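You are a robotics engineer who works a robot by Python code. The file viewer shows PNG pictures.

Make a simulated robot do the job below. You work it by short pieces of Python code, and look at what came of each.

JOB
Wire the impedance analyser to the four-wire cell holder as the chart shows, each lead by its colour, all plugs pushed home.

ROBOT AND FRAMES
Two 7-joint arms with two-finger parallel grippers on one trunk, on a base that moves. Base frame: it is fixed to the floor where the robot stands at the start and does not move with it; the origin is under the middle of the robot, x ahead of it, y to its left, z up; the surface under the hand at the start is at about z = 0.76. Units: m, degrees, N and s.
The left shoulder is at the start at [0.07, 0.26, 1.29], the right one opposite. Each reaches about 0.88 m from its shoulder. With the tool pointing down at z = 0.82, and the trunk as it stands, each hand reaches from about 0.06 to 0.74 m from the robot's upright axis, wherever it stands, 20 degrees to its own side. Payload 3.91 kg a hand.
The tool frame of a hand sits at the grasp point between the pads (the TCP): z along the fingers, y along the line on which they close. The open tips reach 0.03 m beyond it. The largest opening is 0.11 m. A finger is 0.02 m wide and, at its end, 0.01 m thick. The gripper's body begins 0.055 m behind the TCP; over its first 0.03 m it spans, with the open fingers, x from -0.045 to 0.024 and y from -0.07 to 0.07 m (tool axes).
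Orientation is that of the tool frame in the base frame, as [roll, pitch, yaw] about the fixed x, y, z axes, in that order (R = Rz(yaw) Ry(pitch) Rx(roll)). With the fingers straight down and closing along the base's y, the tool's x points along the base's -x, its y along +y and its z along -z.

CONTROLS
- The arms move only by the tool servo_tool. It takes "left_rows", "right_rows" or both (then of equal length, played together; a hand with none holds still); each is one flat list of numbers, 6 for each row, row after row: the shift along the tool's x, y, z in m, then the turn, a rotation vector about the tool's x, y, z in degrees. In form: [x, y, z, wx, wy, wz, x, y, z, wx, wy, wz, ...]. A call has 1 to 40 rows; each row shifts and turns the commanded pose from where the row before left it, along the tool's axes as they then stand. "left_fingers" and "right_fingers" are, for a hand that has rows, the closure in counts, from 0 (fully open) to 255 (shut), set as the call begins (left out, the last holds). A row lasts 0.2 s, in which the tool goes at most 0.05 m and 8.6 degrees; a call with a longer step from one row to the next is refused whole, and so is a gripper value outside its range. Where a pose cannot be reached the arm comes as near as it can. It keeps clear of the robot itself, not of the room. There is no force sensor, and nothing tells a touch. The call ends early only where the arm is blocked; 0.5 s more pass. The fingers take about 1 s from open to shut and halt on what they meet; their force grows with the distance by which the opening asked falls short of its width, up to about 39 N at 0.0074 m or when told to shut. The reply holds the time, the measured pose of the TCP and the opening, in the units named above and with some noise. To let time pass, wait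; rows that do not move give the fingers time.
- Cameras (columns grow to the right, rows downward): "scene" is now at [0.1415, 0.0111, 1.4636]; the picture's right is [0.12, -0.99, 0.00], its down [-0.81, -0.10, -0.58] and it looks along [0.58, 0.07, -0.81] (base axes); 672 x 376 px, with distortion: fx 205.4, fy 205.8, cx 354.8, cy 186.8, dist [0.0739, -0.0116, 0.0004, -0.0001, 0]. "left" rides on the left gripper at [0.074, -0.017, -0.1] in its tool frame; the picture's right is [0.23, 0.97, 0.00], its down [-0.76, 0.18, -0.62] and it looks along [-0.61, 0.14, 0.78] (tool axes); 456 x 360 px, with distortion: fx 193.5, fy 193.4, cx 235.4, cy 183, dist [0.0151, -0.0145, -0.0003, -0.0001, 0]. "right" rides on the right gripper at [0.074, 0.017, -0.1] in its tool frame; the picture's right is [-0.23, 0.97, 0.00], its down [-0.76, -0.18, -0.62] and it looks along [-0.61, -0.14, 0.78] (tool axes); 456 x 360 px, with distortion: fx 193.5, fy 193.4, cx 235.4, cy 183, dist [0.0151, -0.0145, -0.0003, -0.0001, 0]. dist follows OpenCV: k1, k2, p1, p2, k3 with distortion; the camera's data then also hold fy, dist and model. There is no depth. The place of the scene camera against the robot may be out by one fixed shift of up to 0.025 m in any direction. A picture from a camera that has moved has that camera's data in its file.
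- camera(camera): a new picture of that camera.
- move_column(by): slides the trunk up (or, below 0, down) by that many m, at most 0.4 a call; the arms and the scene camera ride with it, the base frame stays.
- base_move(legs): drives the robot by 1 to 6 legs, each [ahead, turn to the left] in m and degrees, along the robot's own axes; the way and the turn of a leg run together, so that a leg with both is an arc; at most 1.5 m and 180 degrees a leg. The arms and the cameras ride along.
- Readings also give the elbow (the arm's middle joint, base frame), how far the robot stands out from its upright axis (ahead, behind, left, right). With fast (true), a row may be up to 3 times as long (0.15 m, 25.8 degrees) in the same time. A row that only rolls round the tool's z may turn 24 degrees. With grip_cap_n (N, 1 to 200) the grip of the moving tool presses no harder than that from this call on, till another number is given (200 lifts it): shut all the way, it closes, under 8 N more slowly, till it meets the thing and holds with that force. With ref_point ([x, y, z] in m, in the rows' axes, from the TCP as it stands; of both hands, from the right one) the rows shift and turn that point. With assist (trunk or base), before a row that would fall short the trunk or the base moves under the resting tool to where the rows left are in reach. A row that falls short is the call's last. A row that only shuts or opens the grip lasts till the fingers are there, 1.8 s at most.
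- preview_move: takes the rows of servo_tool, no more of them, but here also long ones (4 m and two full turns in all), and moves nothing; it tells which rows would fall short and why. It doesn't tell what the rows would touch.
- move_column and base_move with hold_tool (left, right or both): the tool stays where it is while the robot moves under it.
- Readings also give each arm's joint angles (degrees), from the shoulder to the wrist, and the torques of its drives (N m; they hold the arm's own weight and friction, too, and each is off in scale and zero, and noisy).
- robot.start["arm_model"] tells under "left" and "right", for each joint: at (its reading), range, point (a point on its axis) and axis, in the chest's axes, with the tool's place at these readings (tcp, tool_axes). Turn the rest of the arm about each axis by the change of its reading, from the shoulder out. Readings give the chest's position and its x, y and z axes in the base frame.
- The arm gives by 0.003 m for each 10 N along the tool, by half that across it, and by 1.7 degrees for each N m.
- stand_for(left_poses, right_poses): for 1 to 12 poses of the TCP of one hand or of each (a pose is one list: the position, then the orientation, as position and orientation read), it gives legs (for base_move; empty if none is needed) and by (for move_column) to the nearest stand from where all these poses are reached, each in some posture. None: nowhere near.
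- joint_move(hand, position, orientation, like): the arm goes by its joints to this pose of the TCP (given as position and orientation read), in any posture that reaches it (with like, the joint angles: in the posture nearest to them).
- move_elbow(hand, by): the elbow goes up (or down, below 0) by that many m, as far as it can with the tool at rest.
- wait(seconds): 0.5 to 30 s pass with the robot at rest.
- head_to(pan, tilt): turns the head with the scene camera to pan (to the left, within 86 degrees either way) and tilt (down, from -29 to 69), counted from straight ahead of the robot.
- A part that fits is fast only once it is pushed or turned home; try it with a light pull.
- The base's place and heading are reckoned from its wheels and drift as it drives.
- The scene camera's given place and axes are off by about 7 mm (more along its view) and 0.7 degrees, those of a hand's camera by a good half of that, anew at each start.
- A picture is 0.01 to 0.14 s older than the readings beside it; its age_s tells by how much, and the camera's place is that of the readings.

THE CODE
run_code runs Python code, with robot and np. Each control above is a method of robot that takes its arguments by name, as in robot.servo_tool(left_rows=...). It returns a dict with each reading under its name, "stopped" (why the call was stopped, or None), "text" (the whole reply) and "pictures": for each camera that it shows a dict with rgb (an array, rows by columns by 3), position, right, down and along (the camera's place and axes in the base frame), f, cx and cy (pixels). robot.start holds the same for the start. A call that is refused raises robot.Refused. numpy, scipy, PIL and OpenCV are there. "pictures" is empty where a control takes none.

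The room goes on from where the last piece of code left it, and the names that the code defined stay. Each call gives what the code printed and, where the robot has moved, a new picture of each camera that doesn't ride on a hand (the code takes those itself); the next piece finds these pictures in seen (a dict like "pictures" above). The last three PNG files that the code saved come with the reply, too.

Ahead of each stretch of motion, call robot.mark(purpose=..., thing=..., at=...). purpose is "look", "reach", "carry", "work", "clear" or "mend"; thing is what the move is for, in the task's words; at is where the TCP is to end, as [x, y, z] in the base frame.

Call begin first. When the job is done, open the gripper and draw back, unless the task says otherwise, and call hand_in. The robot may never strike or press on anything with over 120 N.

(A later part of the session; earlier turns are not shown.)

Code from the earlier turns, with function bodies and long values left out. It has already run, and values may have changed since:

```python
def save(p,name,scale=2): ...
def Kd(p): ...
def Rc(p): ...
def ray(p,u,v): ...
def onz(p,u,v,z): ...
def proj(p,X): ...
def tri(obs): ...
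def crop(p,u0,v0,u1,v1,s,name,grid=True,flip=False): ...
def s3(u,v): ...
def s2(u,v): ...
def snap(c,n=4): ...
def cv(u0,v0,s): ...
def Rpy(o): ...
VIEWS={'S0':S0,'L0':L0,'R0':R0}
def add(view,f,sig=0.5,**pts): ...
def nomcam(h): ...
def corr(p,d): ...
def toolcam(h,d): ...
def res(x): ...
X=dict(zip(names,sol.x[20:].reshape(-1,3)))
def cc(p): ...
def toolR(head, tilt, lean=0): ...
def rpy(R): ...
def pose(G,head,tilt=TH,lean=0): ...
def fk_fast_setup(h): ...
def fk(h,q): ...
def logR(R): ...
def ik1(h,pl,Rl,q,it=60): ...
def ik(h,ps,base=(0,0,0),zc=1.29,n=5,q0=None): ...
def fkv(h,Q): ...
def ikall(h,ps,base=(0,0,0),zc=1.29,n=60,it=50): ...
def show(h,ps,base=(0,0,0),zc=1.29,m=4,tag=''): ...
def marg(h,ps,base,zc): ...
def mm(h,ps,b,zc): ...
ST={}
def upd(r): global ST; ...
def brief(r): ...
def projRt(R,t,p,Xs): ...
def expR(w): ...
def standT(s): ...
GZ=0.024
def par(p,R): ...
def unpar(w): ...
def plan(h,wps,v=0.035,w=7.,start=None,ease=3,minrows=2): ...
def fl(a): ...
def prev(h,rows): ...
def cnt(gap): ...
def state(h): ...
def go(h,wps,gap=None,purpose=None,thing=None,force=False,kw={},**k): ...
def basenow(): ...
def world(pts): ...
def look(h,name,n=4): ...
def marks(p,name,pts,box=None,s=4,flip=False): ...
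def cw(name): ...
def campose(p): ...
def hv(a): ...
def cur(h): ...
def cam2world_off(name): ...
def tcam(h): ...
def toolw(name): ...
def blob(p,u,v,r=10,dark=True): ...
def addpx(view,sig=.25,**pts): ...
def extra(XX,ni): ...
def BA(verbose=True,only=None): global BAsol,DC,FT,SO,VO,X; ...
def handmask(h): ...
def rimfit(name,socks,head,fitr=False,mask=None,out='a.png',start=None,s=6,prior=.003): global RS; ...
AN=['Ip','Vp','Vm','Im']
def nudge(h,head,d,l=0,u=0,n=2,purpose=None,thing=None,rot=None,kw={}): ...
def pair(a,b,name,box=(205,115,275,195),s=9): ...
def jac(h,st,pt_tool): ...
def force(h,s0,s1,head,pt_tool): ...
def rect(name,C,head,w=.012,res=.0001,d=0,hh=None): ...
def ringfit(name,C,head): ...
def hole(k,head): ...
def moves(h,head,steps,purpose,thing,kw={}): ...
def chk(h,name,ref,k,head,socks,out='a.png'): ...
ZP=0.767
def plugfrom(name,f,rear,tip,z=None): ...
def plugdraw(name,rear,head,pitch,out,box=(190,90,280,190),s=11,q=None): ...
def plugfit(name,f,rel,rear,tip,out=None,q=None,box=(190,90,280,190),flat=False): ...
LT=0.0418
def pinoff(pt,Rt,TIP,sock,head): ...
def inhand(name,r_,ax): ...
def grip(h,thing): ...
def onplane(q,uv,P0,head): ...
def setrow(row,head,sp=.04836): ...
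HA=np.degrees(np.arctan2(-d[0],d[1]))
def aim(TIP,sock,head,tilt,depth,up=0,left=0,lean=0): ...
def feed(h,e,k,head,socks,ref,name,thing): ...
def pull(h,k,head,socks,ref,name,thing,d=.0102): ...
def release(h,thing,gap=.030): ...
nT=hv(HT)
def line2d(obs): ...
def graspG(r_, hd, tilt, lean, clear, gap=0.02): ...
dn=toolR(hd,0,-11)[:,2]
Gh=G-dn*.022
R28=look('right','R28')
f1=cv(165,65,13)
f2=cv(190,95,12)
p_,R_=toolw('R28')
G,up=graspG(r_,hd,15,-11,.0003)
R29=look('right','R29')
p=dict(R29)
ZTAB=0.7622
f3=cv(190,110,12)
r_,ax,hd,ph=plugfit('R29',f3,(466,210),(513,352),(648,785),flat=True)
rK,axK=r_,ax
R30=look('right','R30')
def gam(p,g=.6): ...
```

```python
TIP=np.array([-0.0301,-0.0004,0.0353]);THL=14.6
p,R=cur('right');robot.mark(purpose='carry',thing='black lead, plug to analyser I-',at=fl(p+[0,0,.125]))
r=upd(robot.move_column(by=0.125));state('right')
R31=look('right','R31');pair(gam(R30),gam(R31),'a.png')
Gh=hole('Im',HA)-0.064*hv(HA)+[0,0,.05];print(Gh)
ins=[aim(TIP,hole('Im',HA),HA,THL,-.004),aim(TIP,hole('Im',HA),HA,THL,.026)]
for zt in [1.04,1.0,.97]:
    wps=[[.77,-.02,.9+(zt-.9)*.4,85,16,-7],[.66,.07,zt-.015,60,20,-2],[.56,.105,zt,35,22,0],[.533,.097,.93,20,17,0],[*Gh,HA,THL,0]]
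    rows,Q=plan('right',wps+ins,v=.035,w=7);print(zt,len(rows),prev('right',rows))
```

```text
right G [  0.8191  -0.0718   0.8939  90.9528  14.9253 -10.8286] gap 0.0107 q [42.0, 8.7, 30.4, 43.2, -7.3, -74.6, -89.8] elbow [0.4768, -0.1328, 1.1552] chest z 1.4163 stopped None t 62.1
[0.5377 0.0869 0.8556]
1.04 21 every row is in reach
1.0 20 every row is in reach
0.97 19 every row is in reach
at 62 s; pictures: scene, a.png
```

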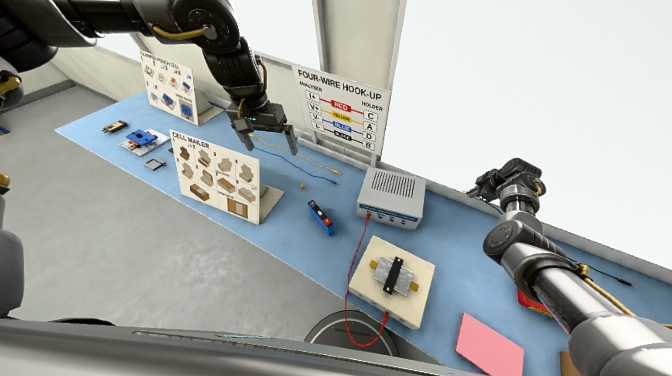

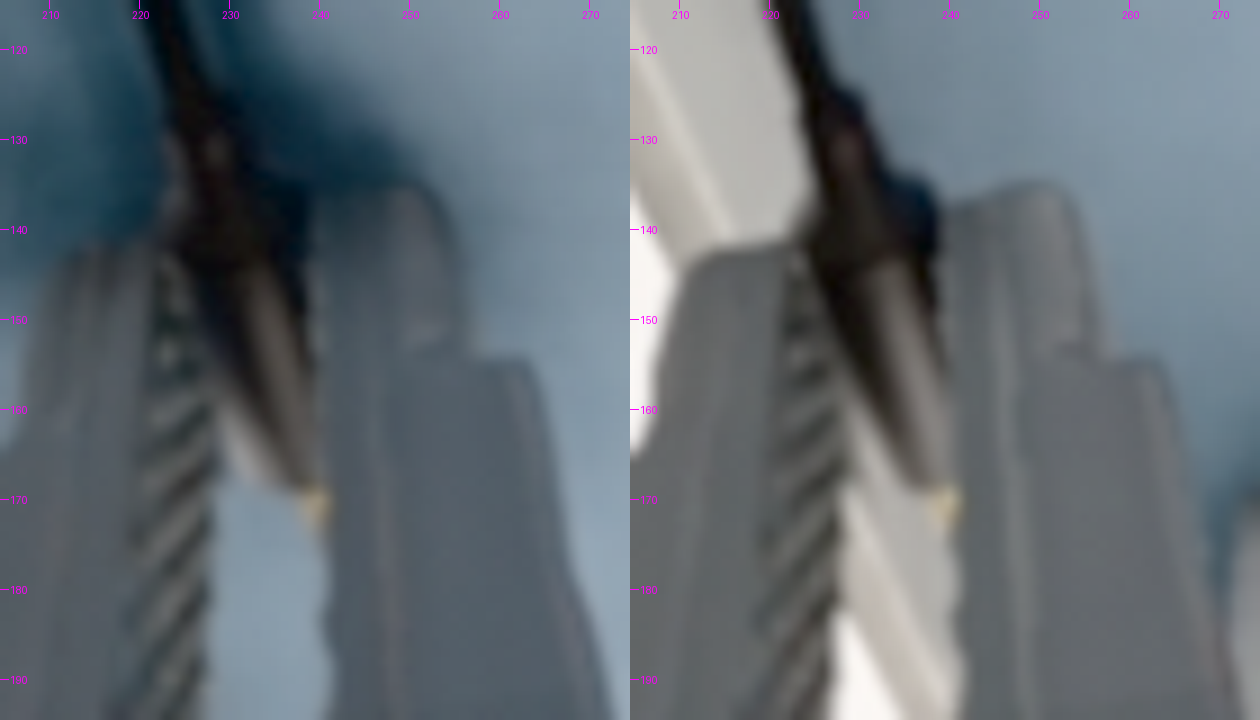

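```python
print(X['vent'],X['llt'])
zt=1.04;w1=aim(TIP,hole('Im',HA),HA,THL,-.008)
wps=[[.77,-.02,.956,85,16,-7],[.66,.07,1.025,60,20,-2],[.56,.105,zt,35,22,0],[.535,.097,.93,20,17,0],[*(w1[:3]-.010*hv(HA)+[0,0,.025]),HA,THL,0],w1]
go('right',wps,purpose='carry',thing='black lead, plug to analyser I-',v=.03,w=6,ease=4)
e=chk('right','R32',None,'Im',HA,AN[1:]);pair(gam(R31),gam(VIEWS['R32']),'b.png');crop(VIEWS['R32'],0,0,456,260,3,'c.png')
```

```text
[0.6332 0.2833 0.8853] [0.5476 0.2903 0.8728]
24 rows
right G [ 0.5599  0.0927  0.8108 15.6409 14.6328  0.0853] gap 0.0107 q [53.8, 19.9, -96.4, 75.4, -52.0, -40.0, 144.3] elbow [0.5094, -0.1504, 1.194] chest z 1.4155 stopped None t 69.2
rim pts {'Vp': 40, 'Vm': 40, 'Im': 0} rms px 0.05 shift mm [ 0.2 -1.3 -0.3] rot [-0. -0. -0.] r 0.00845
depth,left,up [-0.0074 -0.0021  0.0016]
at 69 s; pictures: scene, a.png, b.png, c.png
```

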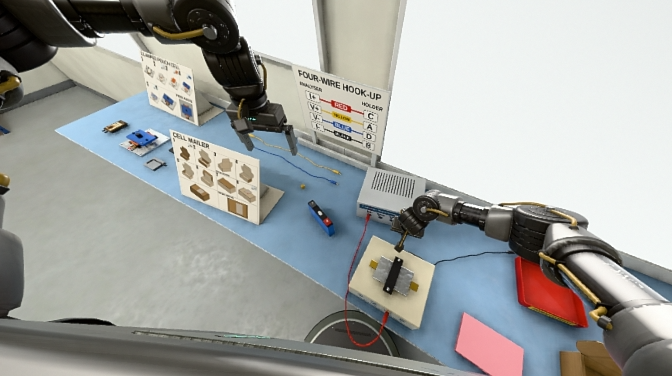

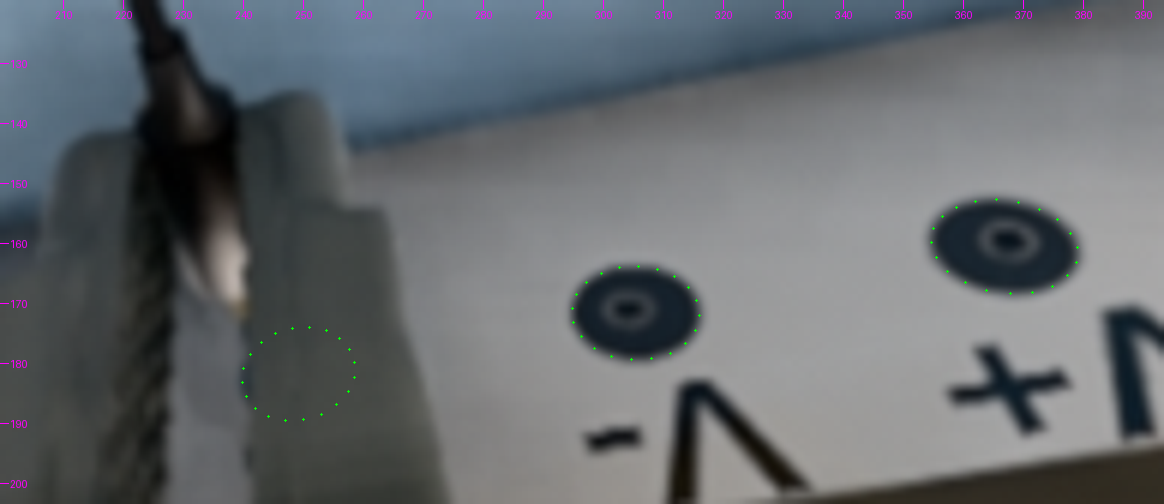

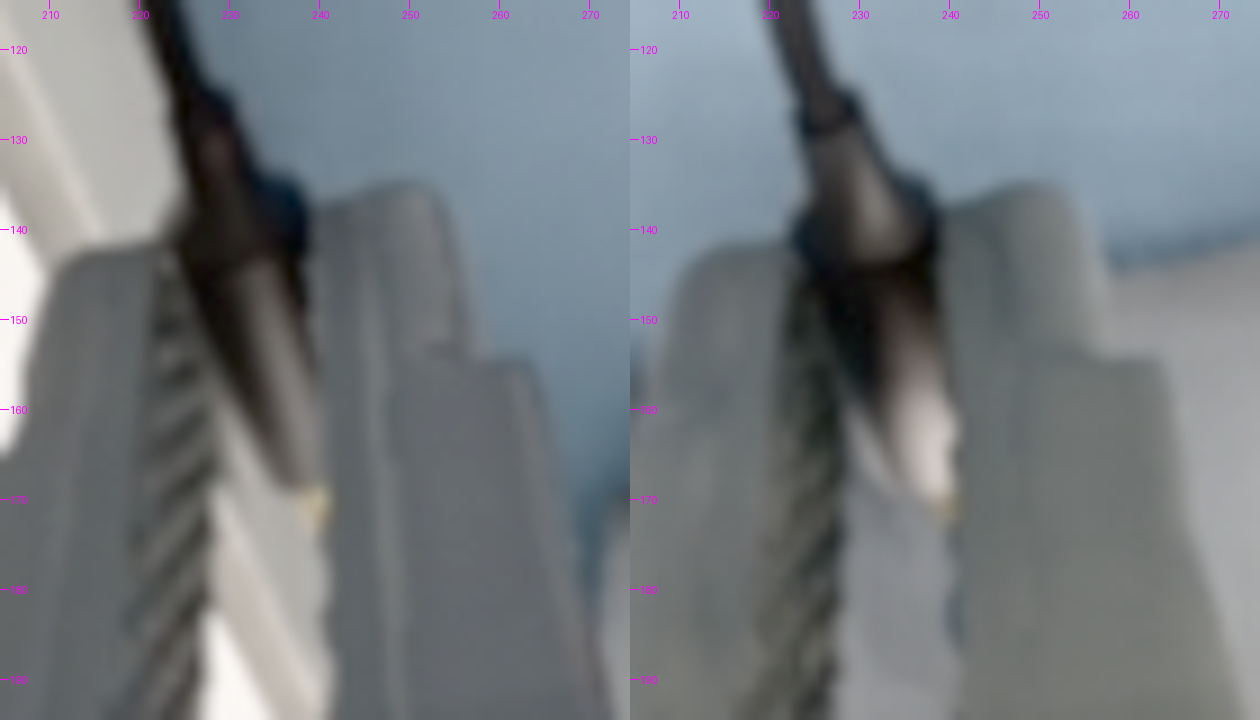

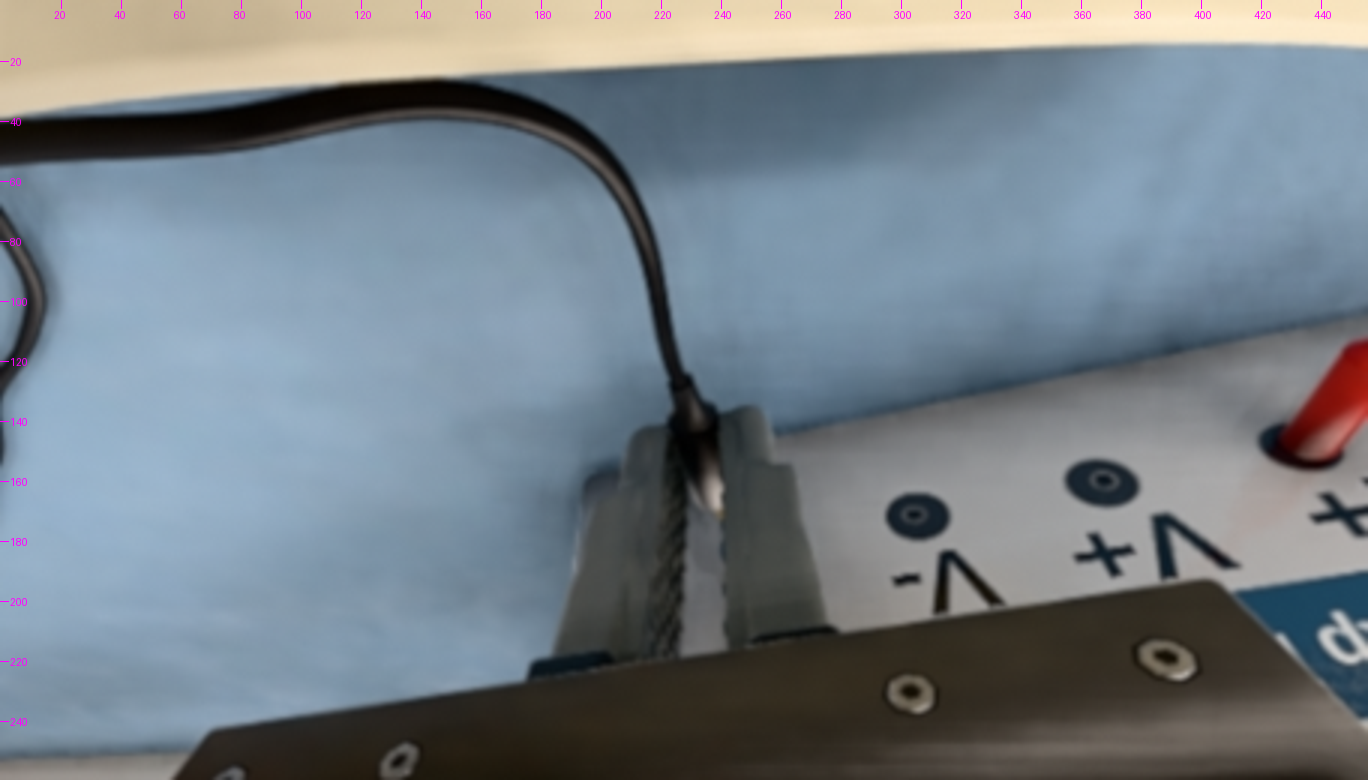

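```python
def feed(h,e,k,head,socks,ref,name,thing):
    a=max(0.001,-e[0]-.002)
    moves(h,head,[(a/2,-e[1]*.6,-e[2]*.6),(a/2,-e[1]*.4,-e[2]*.4)]+[((-e[0]-a+.008)/3,0,0)]*3,'work',thing)
    return chk(h,name,ref,k,head,socks)
def home(h,k,head,socks,ref,name,thing):
    moves(h,head,[(.004,0,0)]*3+[(.0025,0,0)]*2,'work',thing);return chk(h,name,ref,k,head,socks)
e=feed('right',e,'Im',HA,AN[1:],'R32','R33','black lead, plug into analyser I-')
if e[0]>.0045:
    e=home('right','Im',HA,AN[1:],'R32','R34','black lead, push plug home in analyser I-');pair(gam(VIEWS['R32']),gam(VIEWS['R34']),'b.png')
```

```text
right G [ 0.5653  0.0985  0.811  15.8166 13.8853 -0.0682] gap 0.0107 q [54.1, 18.6, -95.9, 72.2, -52.1, -38.0, 142.6] elbow [0.5071, -0.1411, 1.1964] chest z 1.4153 stopped None t 70.7
torques [26.25, 2.47, 6.55, -0.44, 1.93, -1.86, 0.26]
rim pts {'Vp': 40, 'Vm': 40, 'Im': 11} rms px 0.09 shift mm [ 0.1 -1.4 -1.3] rot [ 0.02  0.02 -0.01] r 0.00843
depth,left,up [-0.0007  0.0021  0.0003]
hand pushes with (fwd,left,up) N [11.8  1.2 -2.5] resid [ 1.36 -0.74  0.49 -0.63 -0.05  0.12  0.09]
at 71 s; pictures: scene, a.png
```

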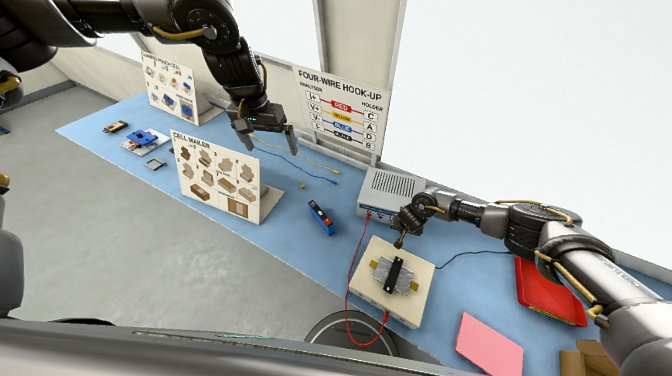

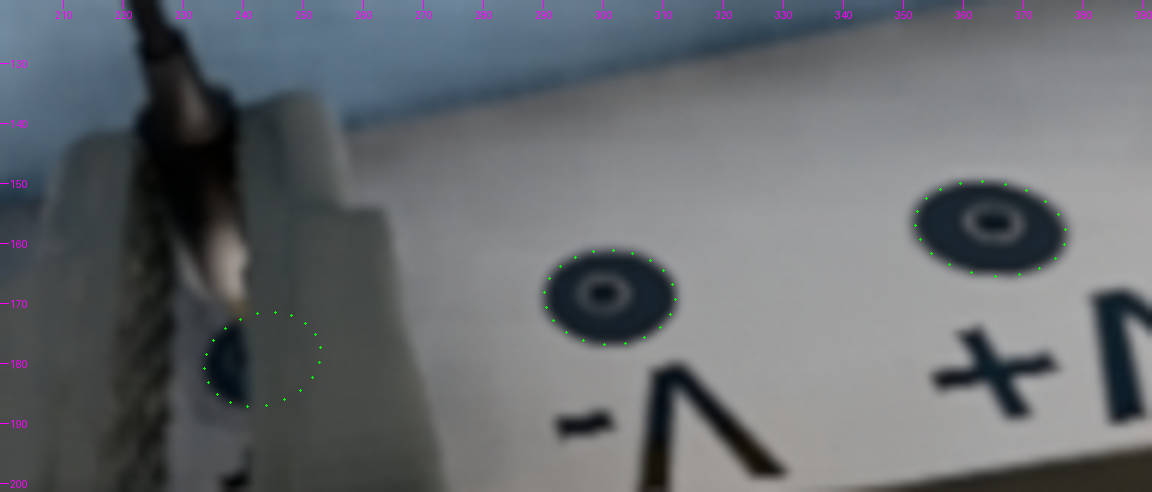

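```python
moves('right',HA,[(-.004,0,0),(-.004,-.0007,0),(-.0035,-.0008,0)],'mend','black lead, plug at analyser I-')
e=chk('right','R34','R32','Im',HA,AN[1:]);pair(gam(VIEWS['R32']),gam(VIEWS['R34']),'b.png')
```

```text
right G [ 0.5603  0.0945  0.8099 15.6726 14.7726  0.0909] gap 0.0107 q [53.5, 19.6, -95.8, 74.7, -51.8, -39.9, 143.5] elbow [0.5074, -0.1463, 1.1945] chest z 1.4152 stopped None t 72.8
torques [19.46, 1.42, 4.12, 3.08, 0.0, -0.19, 0.22]
rim pts {'Vp': 40, 'Vm': 40, 'Im': 0} rms px 0.07 shift mm [ 1.1 -1.  -0.2] rot [-0.02 -0.    0.01] r 0.00845
depth,left,up [-0.0054 -0.0005  0.0009]
hand pushes with (fwd,left,up) N [-1.3 -0.3  1.7] resid [ 0.63 -0.03  0.24 -0.22 -0.03  0.06  0.  ]
at 73 s; pictures: scene, a.png, b.png
```

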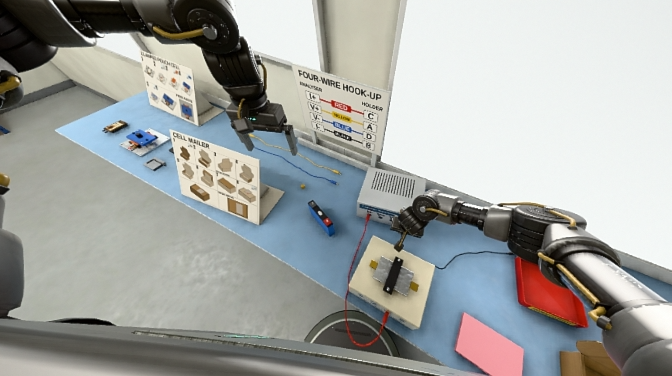

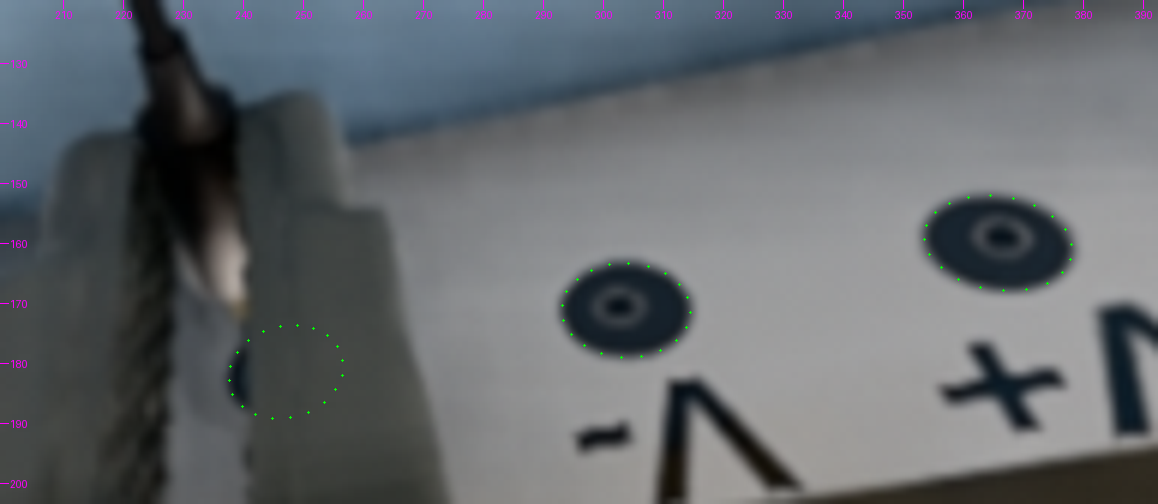

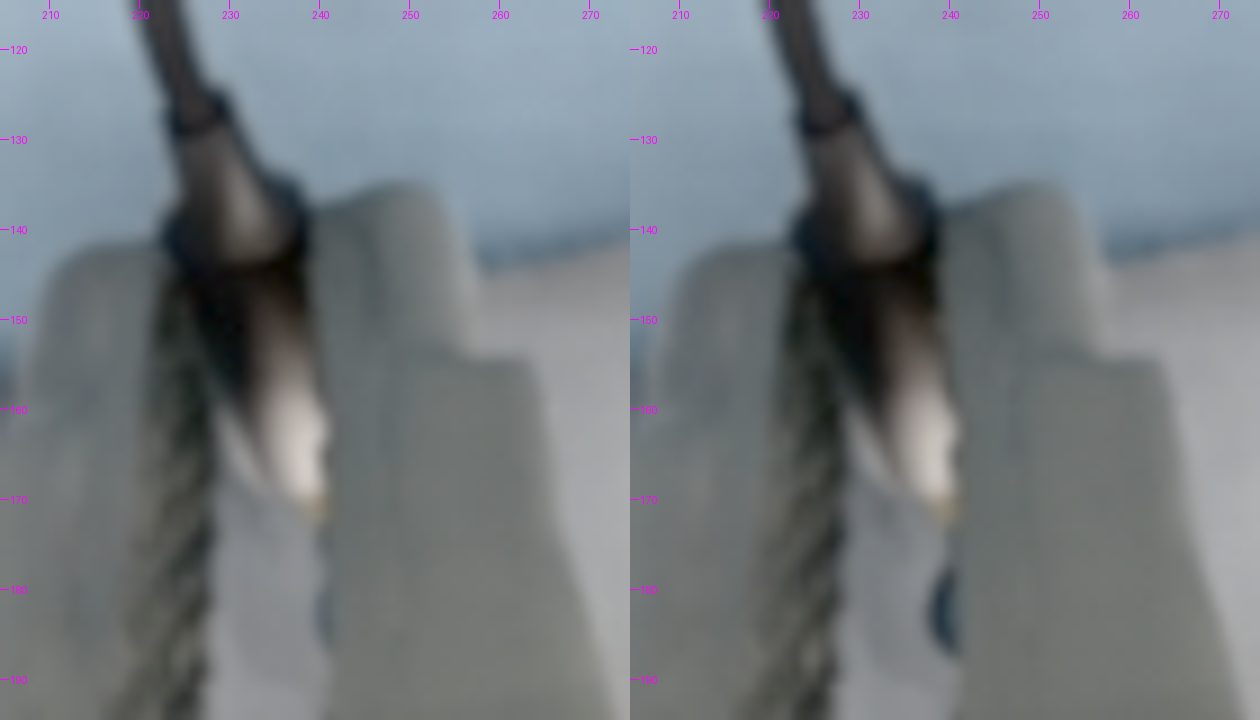

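```python
moves('right',HA,[(.0015,0,-.0003),(.0012,0,0)],'work','black lead, plug into analyser I-')
e=chk('right','R35','R32','Im',HA,AN[1:])
```

```text
right G [ 0.5645  0.0957  0.8091 15.575  14.6814  0.152 ] gap 0.0107 q [53.6, 19.4, -95.8, 74.0, -51.7, -39.6, 143.1] elbow [0.5097, -0.1469, 1.1933] chest z 1.4152 stopped None t 74.0
torques [19.85, 0.74, 4.27, 2.22, 0.17, -0.13, 0.19]
rim pts {'Vp': 40, 'Vm': 40, 'Im': 4} rms px 0.09 shift mm [-0.8 -0.9 -0.1] rot [-0.02  0.    0.02] r 0.00844
depth,left,up [-0.0029  0.0002  0.0002]
hand pushes with (fwd,left,up) N [ 0.4  0.5 -1.4] resid [ 1.35 -0.69  0.53 -0.6  -0.08  0.1  -0.01]
at 74 s; pictures: scene, a.png
```

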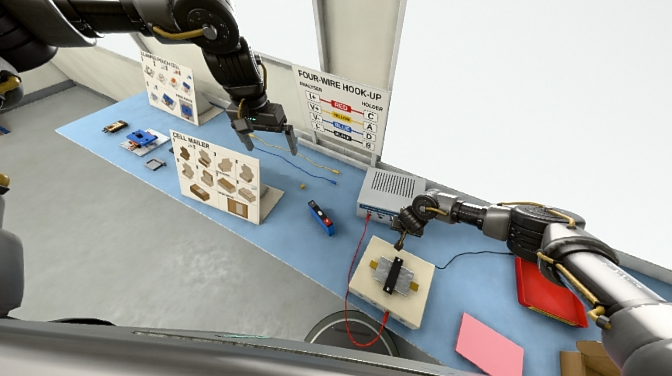

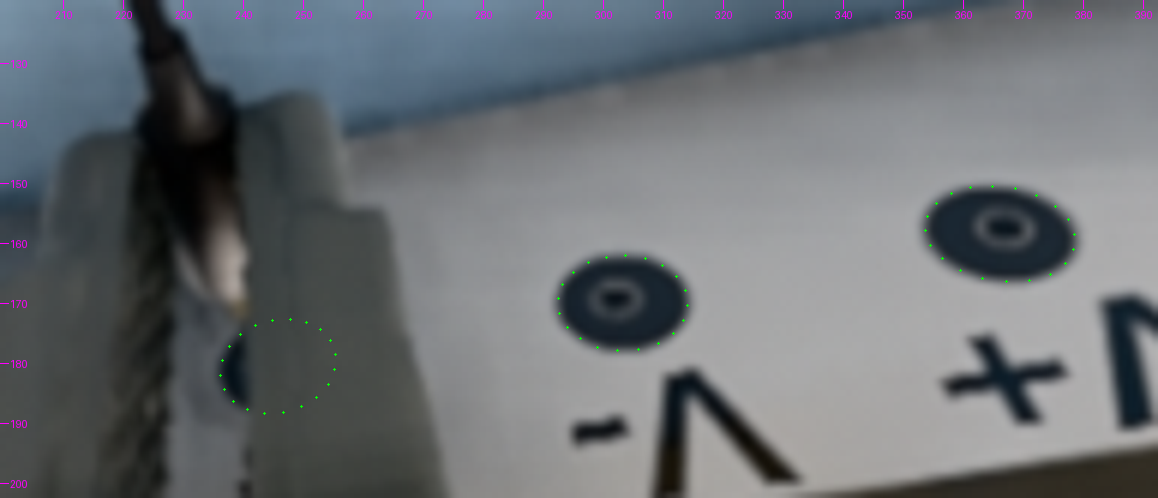

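```python
moves('right',HA,[(.0015,-.0004,.0004),(.0025,0,0),(.0025,0,0),(.0025,0,0)],'work','black lead, plug into analyser I-')
e=chk('right','R36','R35','Im',HA,AN[1:])
if e[0]>.0035:
    e=home('right','Im',HA,AN[1:],'R35','R37','black lead, push plug home in analyser I-');pair(gam(VIEWS['R32']),gam(VIEWS['R37']),'b.png')
```

```text
right G [ 0.5665  0.0966  0.8095 15.9189 14.0069 -0.0014] gap 0.0107 q [53.9, 18.9, -95.4, 72.4, -52.2, -38.2, 142.2] elbow [0.5107, -0.1418, 1.1962] chest z 1.4156 stopped None t 75.2
torques [25.36, 2.37, 6.31, -0.66, 1.76, -1.65, 0.19]
rim pts {'Vp': 40, 'Vm': 40, 'Im': 7} rms px 0.09 shift mm [ 0.4 -0.9  0.7] rot [ 0.01  0.01 -0.01] r 0.00844
depth,left,up [0.0003 0.0003 0.001 ]
hand pushes with (fwd,left,up) N [11.1  0.7 -3.1] resid [ 0.25 -0.17  0.2  -0.16 -0.01  0.03  0.02]
at 75 s; pictures: scene, a.png
```

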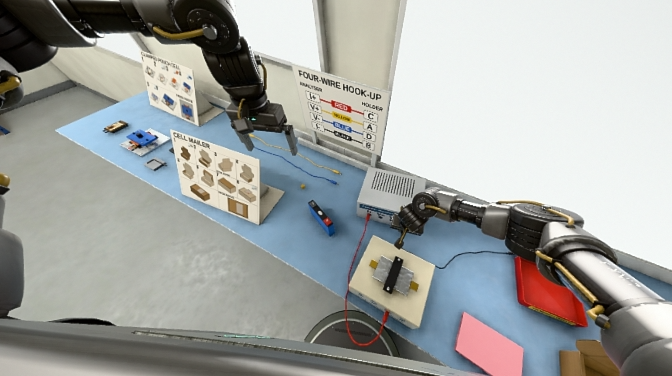

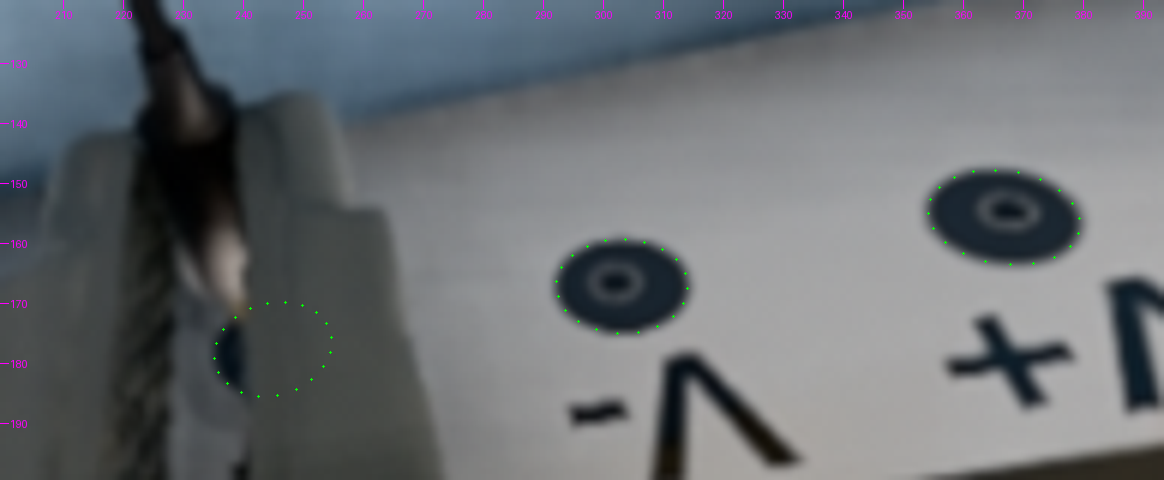

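```python
moves('right',HA,[(-.0007,0,.0008),(-.0003,0,.0008)],'work','black lead, plug into analyser I-')
e=chk('right','R37','R35','Im',HA,AN[1:]);pair(gam(VIEWS['R35']),gam(VIEWS['R37']),'b.png')
```

```text
right G [ 0.5719  0.0974  0.8115 15.7186 14.731   0.0786] gap 0.0107 q [54.0, 19.2, -95.4, 72.5, -51.5, -38.5, 141.8] elbow [0.511, -0.1429, 1.1969] chest z 1.4151 stopped None t 76.2
torques [19.69, 2.94, 4.22, 1.24, 0.04, -0.34, 0.21]
rim pts {'Vp': 40, 'Vm': 40, 'Im': 6} rms px 0.11 shift mm [ 0.4 -0.3 -0.8] rot [0.01 0.01 0.01] r 0.00845
depth,left,up [0.006  0.0003 0.0018]
hand pushes with (fwd,left,up) N [ 1.4 -1.3 -1.9] resid [ 0.1   0.9   0.4  -0.01  0.01  0.06 -0.02]
at 76 s; pictures: scene, a.png, b.png
```

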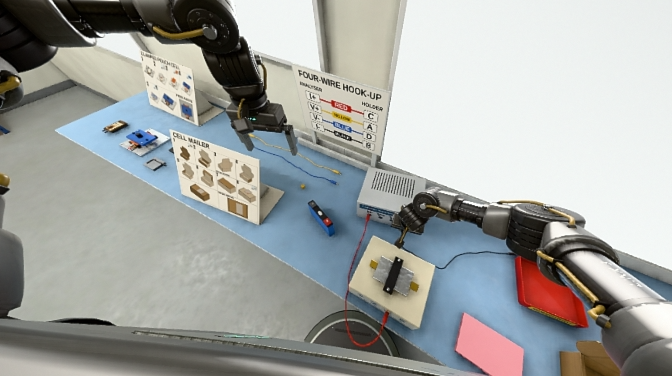

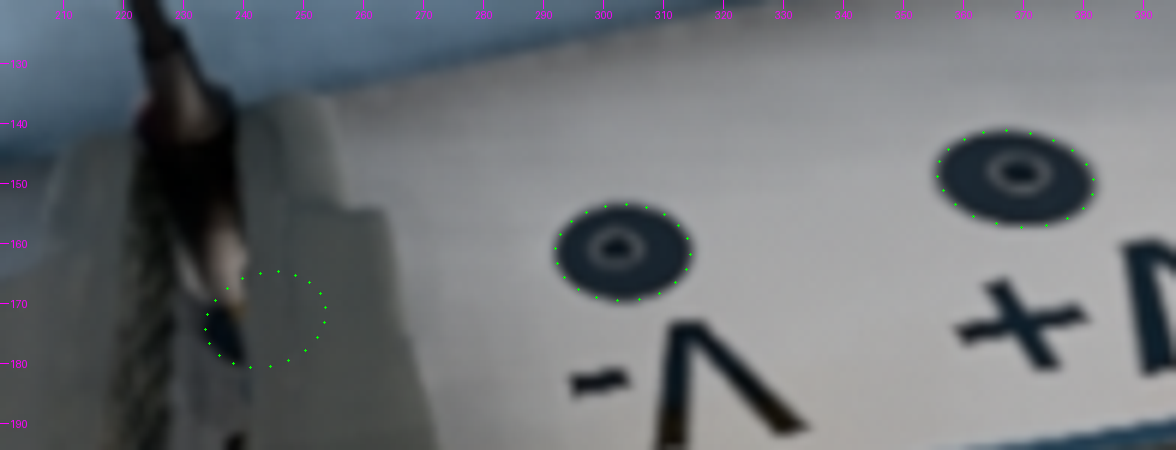

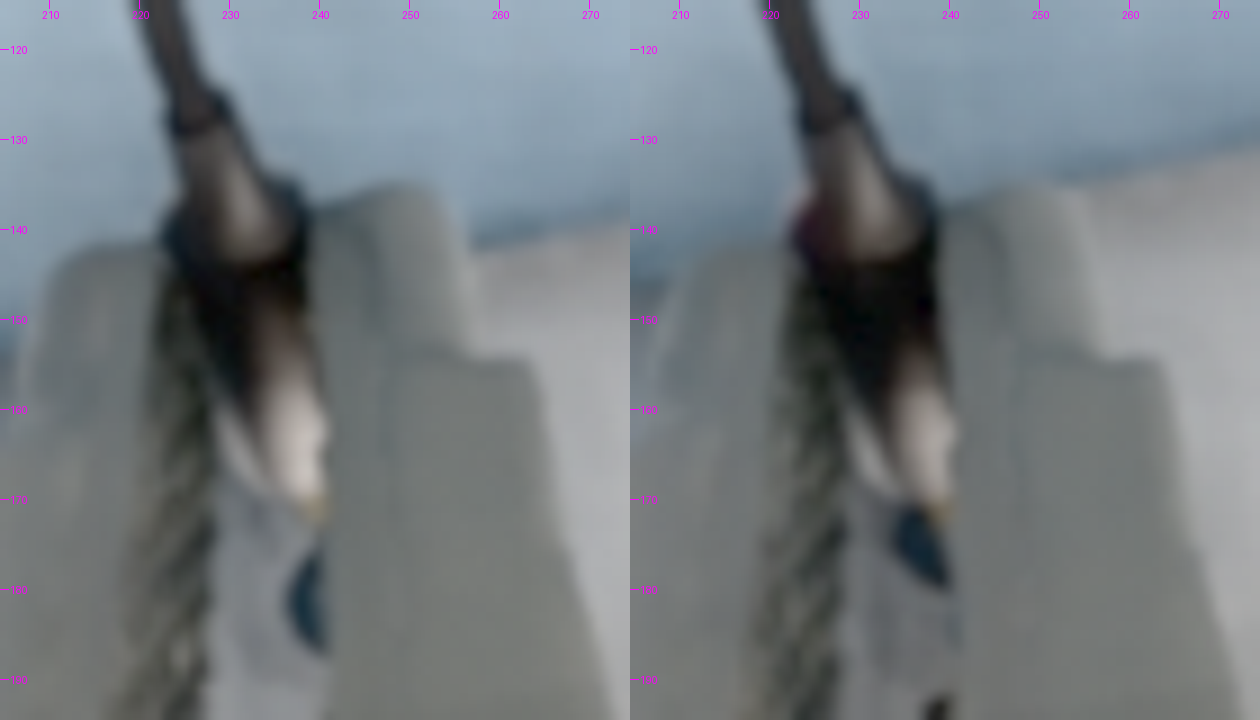

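```python
moves('right',HA,[(.004,0,0)]*3+[(.002,0,0)]*2,'work','black lead, push plug home in analyser I-')
e=chk('right','R38','R35','Im',HA,AN[1:]);pair(gam(VIEWS['R35']),gam(VIEWS['R38']),'b.png')
```

```text
right G [ 0.5815  0.1004  0.8114 15.9168 13.9601  0.1516] gap 0.0107 q [55.3, 18.3, -96.3, 69.7, -51.3, -35.4, 141.0] elbow [0.5115, -0.1358, 1.202] chest z 1.4152 stopped None t 77.5
torques [25.94, 4.14, 5.78, -1.96, 1.36, -2.09, 0.19]
rim pts {'Vp': 40, 'Vm': 40, 'Im': 0} rms px 0.09 shift mm [-0.  -0.8 -0. ] rot [ 0.02  0.01 -0.02] r 0.00846
depth,left,up [0.0154 0.0002 0.002 ]
hand pushes with (fwd,left,up) N [11.5 -2.  -2.7] resid [ 0.74 -0.48  0.29 -0.4  -0.05  0.05 -0.06]
at 77 s; pictures: scene, a.png, b.png
```

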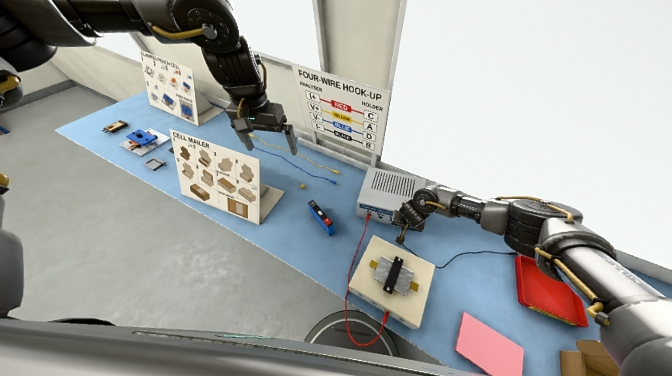

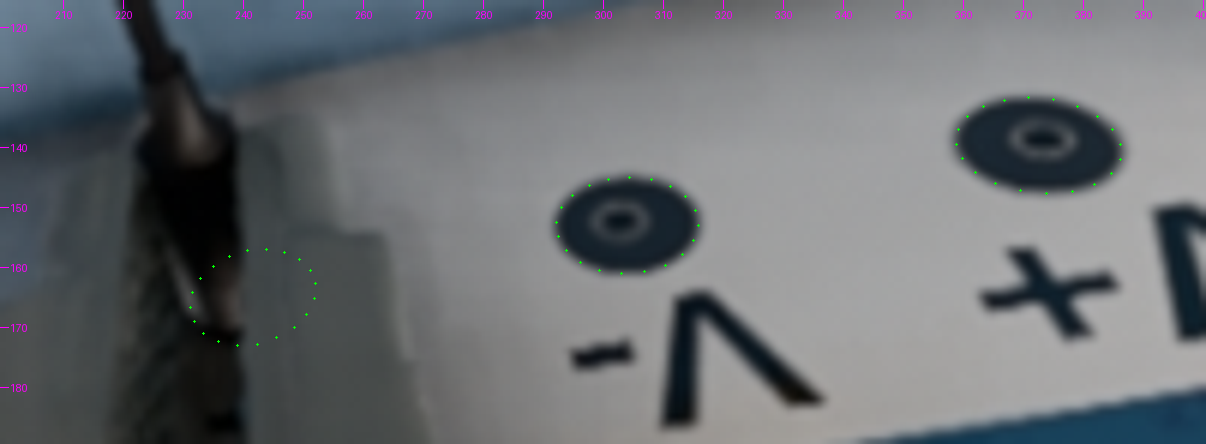

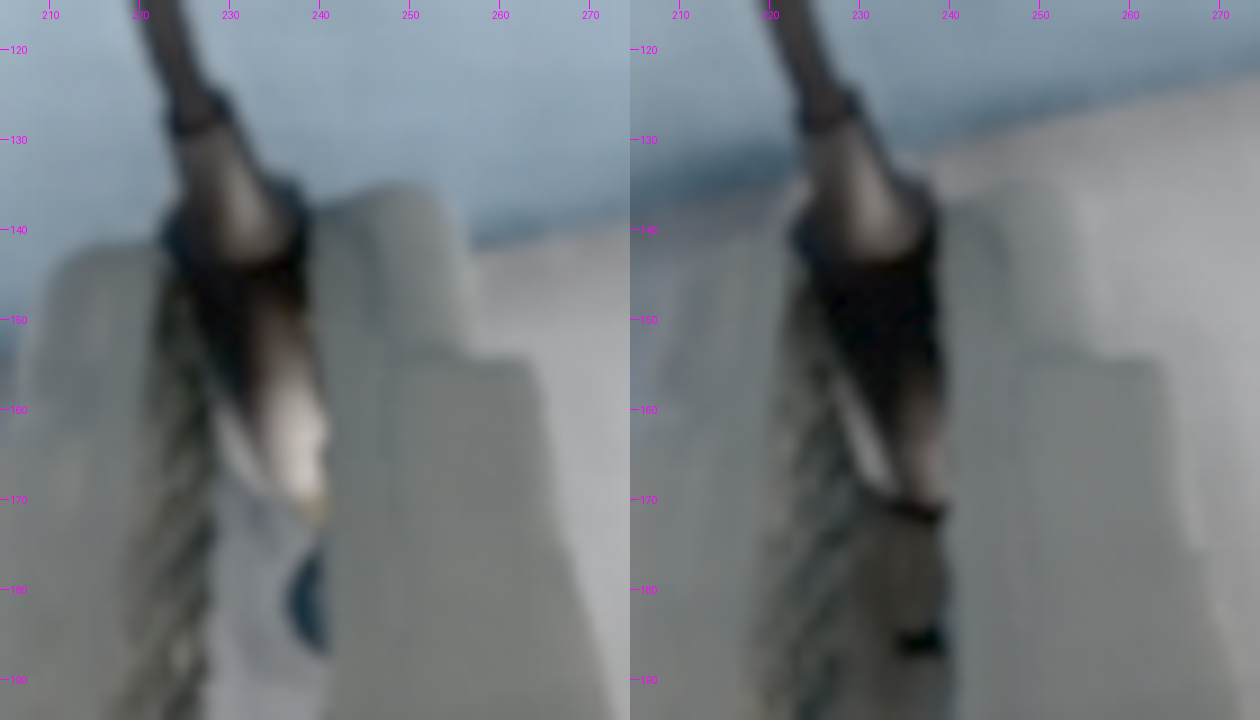

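```python
moves('right',HA,[(.002,0,0),(.0018,0,0)],'work','black lead, push plug home in analyser I-')
e=chk('right','R39','R35','Im',HA,AN[1:]);pair(gam(VIEWS['R38']),gam(VIEWS['R39']),'b.png');eh=e
```

```text
right G [ 0.5815  0.1007  0.8113 15.9785 13.5534  0.1475] gap 0.0107 q [55.3, 18.1, -96.2, 68.9, -51.6, -34.7, 140.6] elbow [0.5131, -0.1342, 1.202] chest z 1.4142 stopped None t 78.2
torques [29.67, 5.06, 6.13, -3.25, 2.29, -3.02, 0.2]
rim pts {'Vp': 40, 'Vm': 40, 'Im': 0} rms px 0.09 shift mm [ 0.1 -1.1  0.2] rot [ 0.02  0.01 -0.02] r 0.00846
depth,left,up [0.0156 0.0003 0.0019]
hand pushes with (fwd,left,up) N [17.2 -2.  -3.2] resid [ 1.25 -0.67 -0.39 -0.29 -0.04  0.03 -0.05]
at 78 s; pictures: scene, a.png, b.png
```

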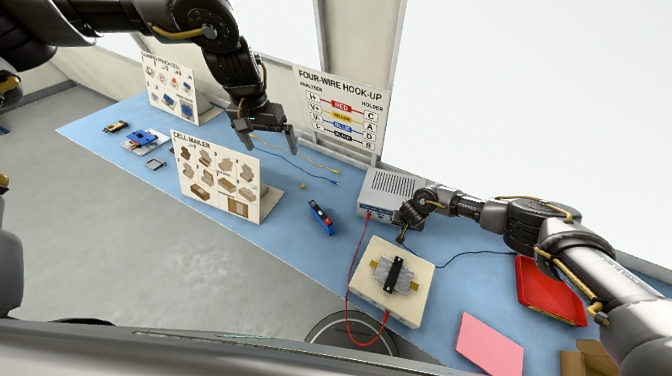

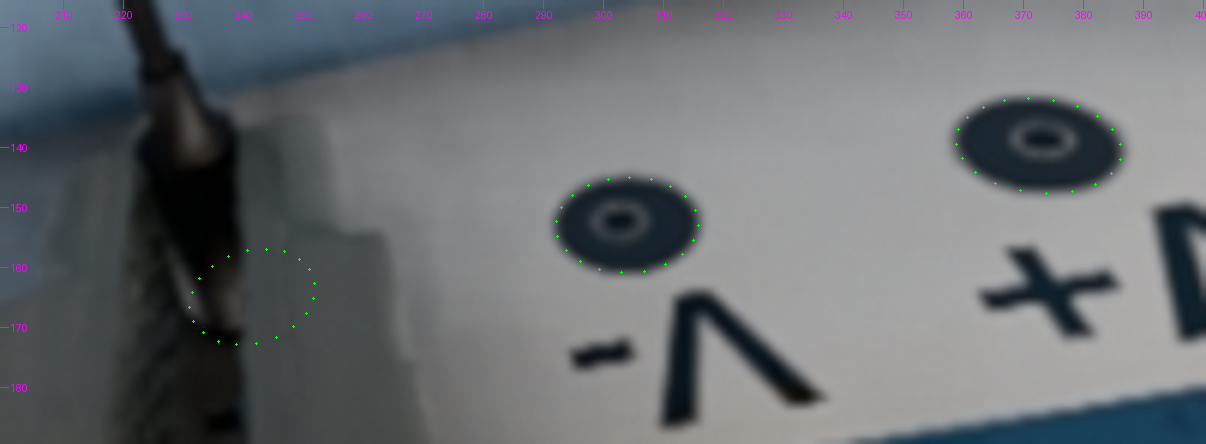

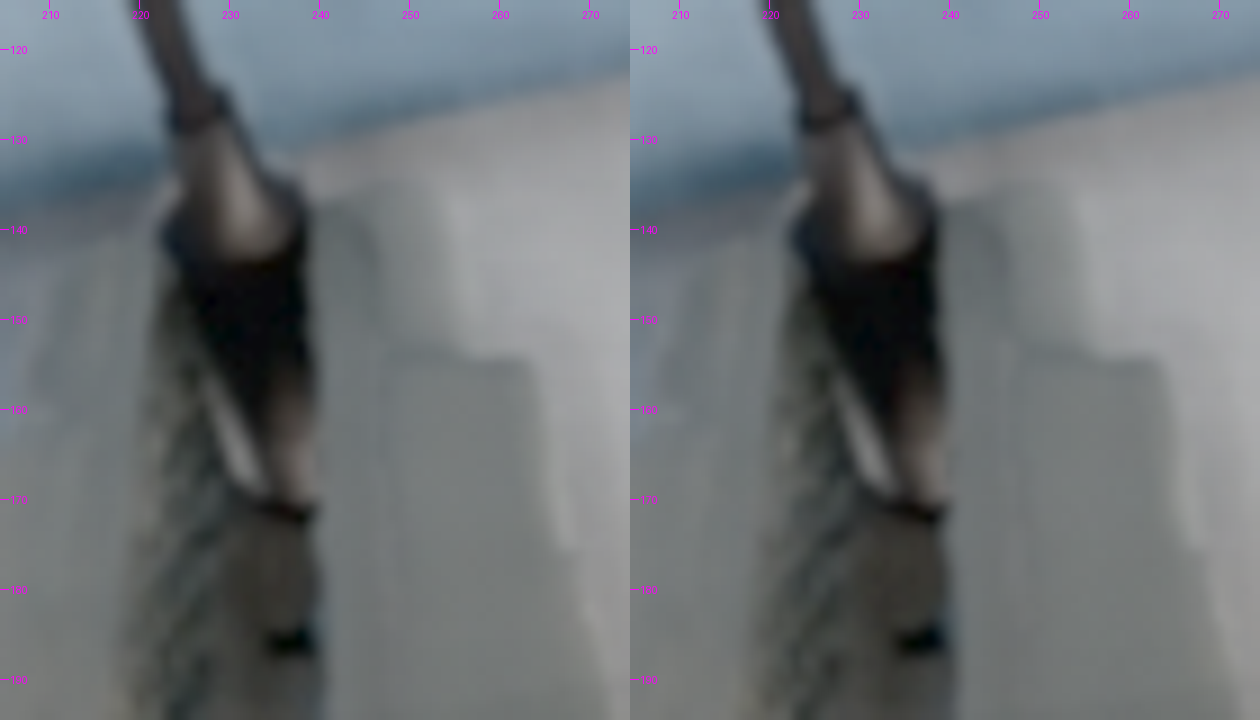

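```python
e=pull('right','Im',HA,AN[1:],'R35','R40','black lead, light pull on plug in analyser I-',d=.0125)
if e[0]>eh[0]-.0006:
    release('right','black lead, plug in analyser I-')
    R41=look('right','R41');crop(gam(R41,.7),170,90,310,210,7,'b.png')
    S7=look('scene','S7');marks(S7,'c.png',{k:X[k] for k in ['tray1','tray2','p1','p2','hbr','cap2']},(400,180,640,350),5)
```

```text
right G [ 0.5811  0.101   0.8106 15.8515 14.7232  0.2845] gap 0.0107 q [54.9, 18.9, -96.1, 71.2, -50.8, -37.1, 141.3] elbow [0.5122, -0.1421, 1.2005] chest z 1.4143 stopped None t 79.1
torques [16.78, 2.34, 2.9, 2.07, -1.07, 0.06, 0.28]
rim pts {'Vp': 40, 'Vm': 40, 'Im': 0} rms px 0.08 shift mm [ 0.4 -1.3  0.3] rot [ 0.01  0.01 -0.02] r 0.00846
depth,left,up [0.0155 0.0002 0.002 ]
hand pushes with (fwd,left,up) N [-4.2 -3.4  0.3] resid [-0.36 -0.02  0.25 -0.02 -0.01 -0.01 -0.01]
right G [ 0.5796  0.098   0.8113 15.8022 14.7272  0.3787] gap 0.0297 q [54.8, 19.0, -96.1, 71.4, -50.9, -37.1, 141.3] elbow [0.5138, -0.1393, 1.2] chest z 1.4148 stopped None t 80.3
at 80 s; pictures: scene, a.png, b.png, c.png
```

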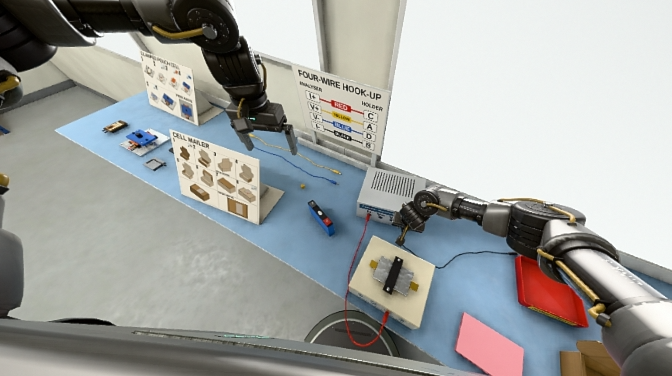

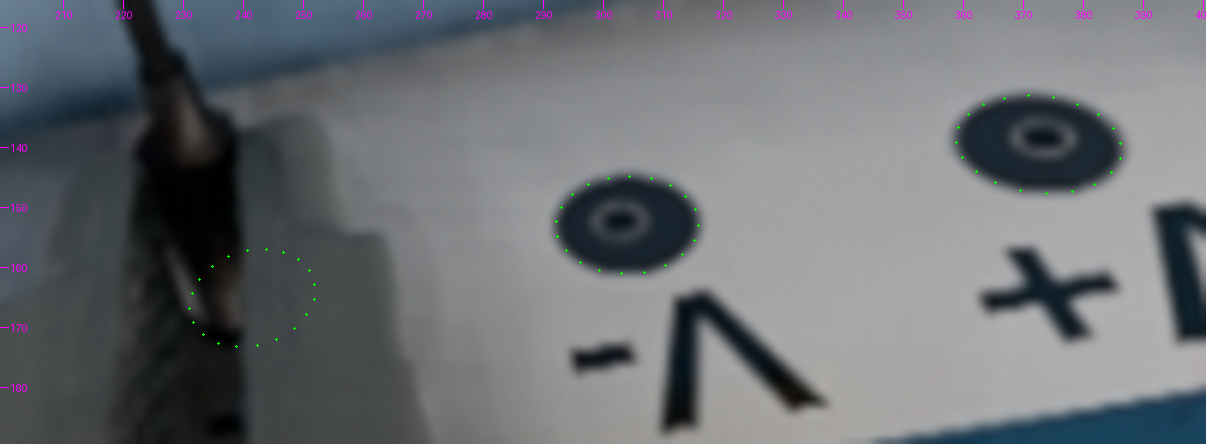

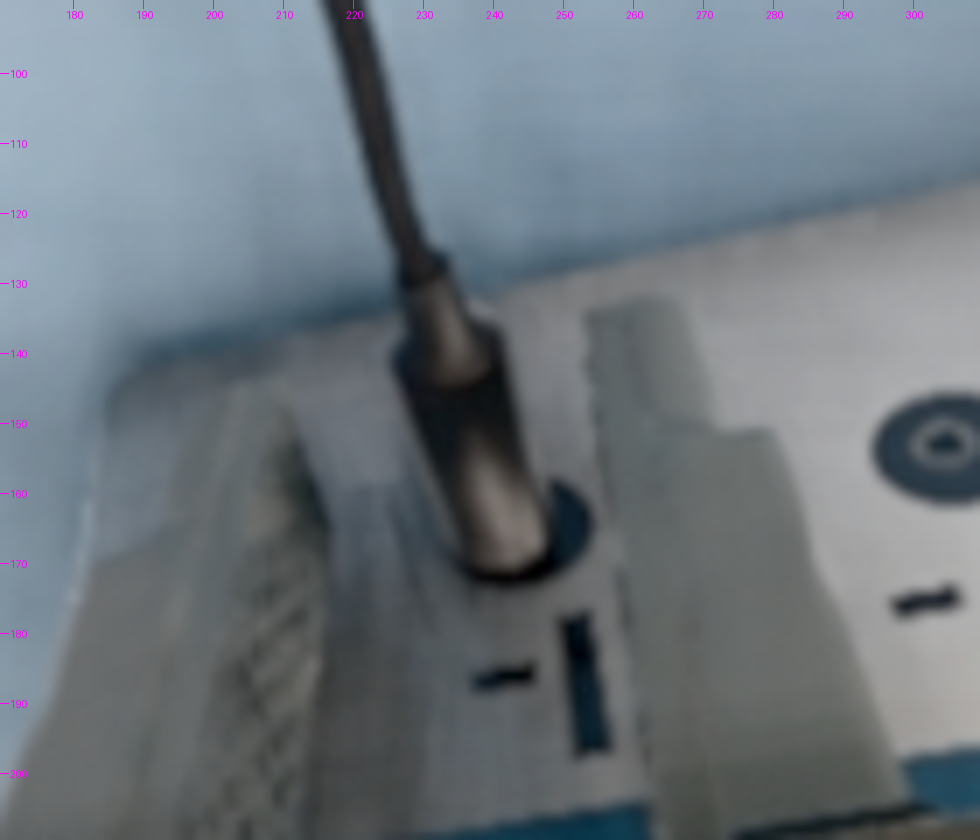

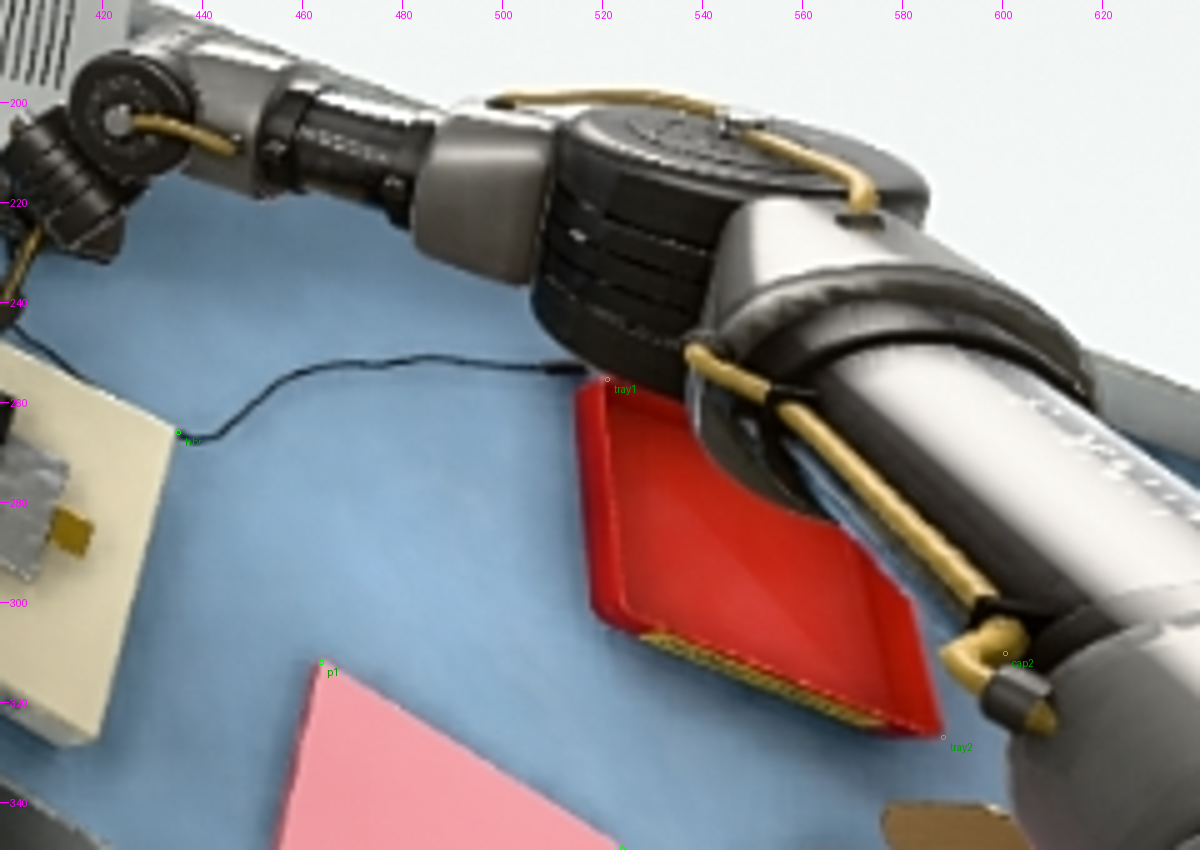

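```python
ZTAB=0.761
a,b_,hd=plugfrom('S7',cv(400,180,5),(480,365),(583,371));rear=onz(cw('S7'),*cv(400,180,5)(547,368),ZP);print(rear,X['tray1'])
G=rear+.010*hv(hd);p0=par(*cur('right'))
wps=[[p0[0]-.012,p0[1]-.004,.86,p0[3],16],[.575,.04,.925,2,19],[.66,-.12,.895,-40,20],[G[0]-.004,G[1]+.008,.84,hd,20],[G[0],G[1],.815,hd,20]]
rows,Q=plan('right',wps+[[G[0],G[1],.77,hd,20]],v=.04,w=7.5);print(len(rows),prev('right',rows))
```

```text
rear [ 0.6993 -0.2471  0.767 ] tip [ 0.737  -0.3127  0.767 ] len 0.0757 heading -60.1
[ 0.7247 -0.2898  0.767 ] [ 0.7188 -0.3138  0.7972]
18 every row is in reach
at 80 s; pictures: scene
```

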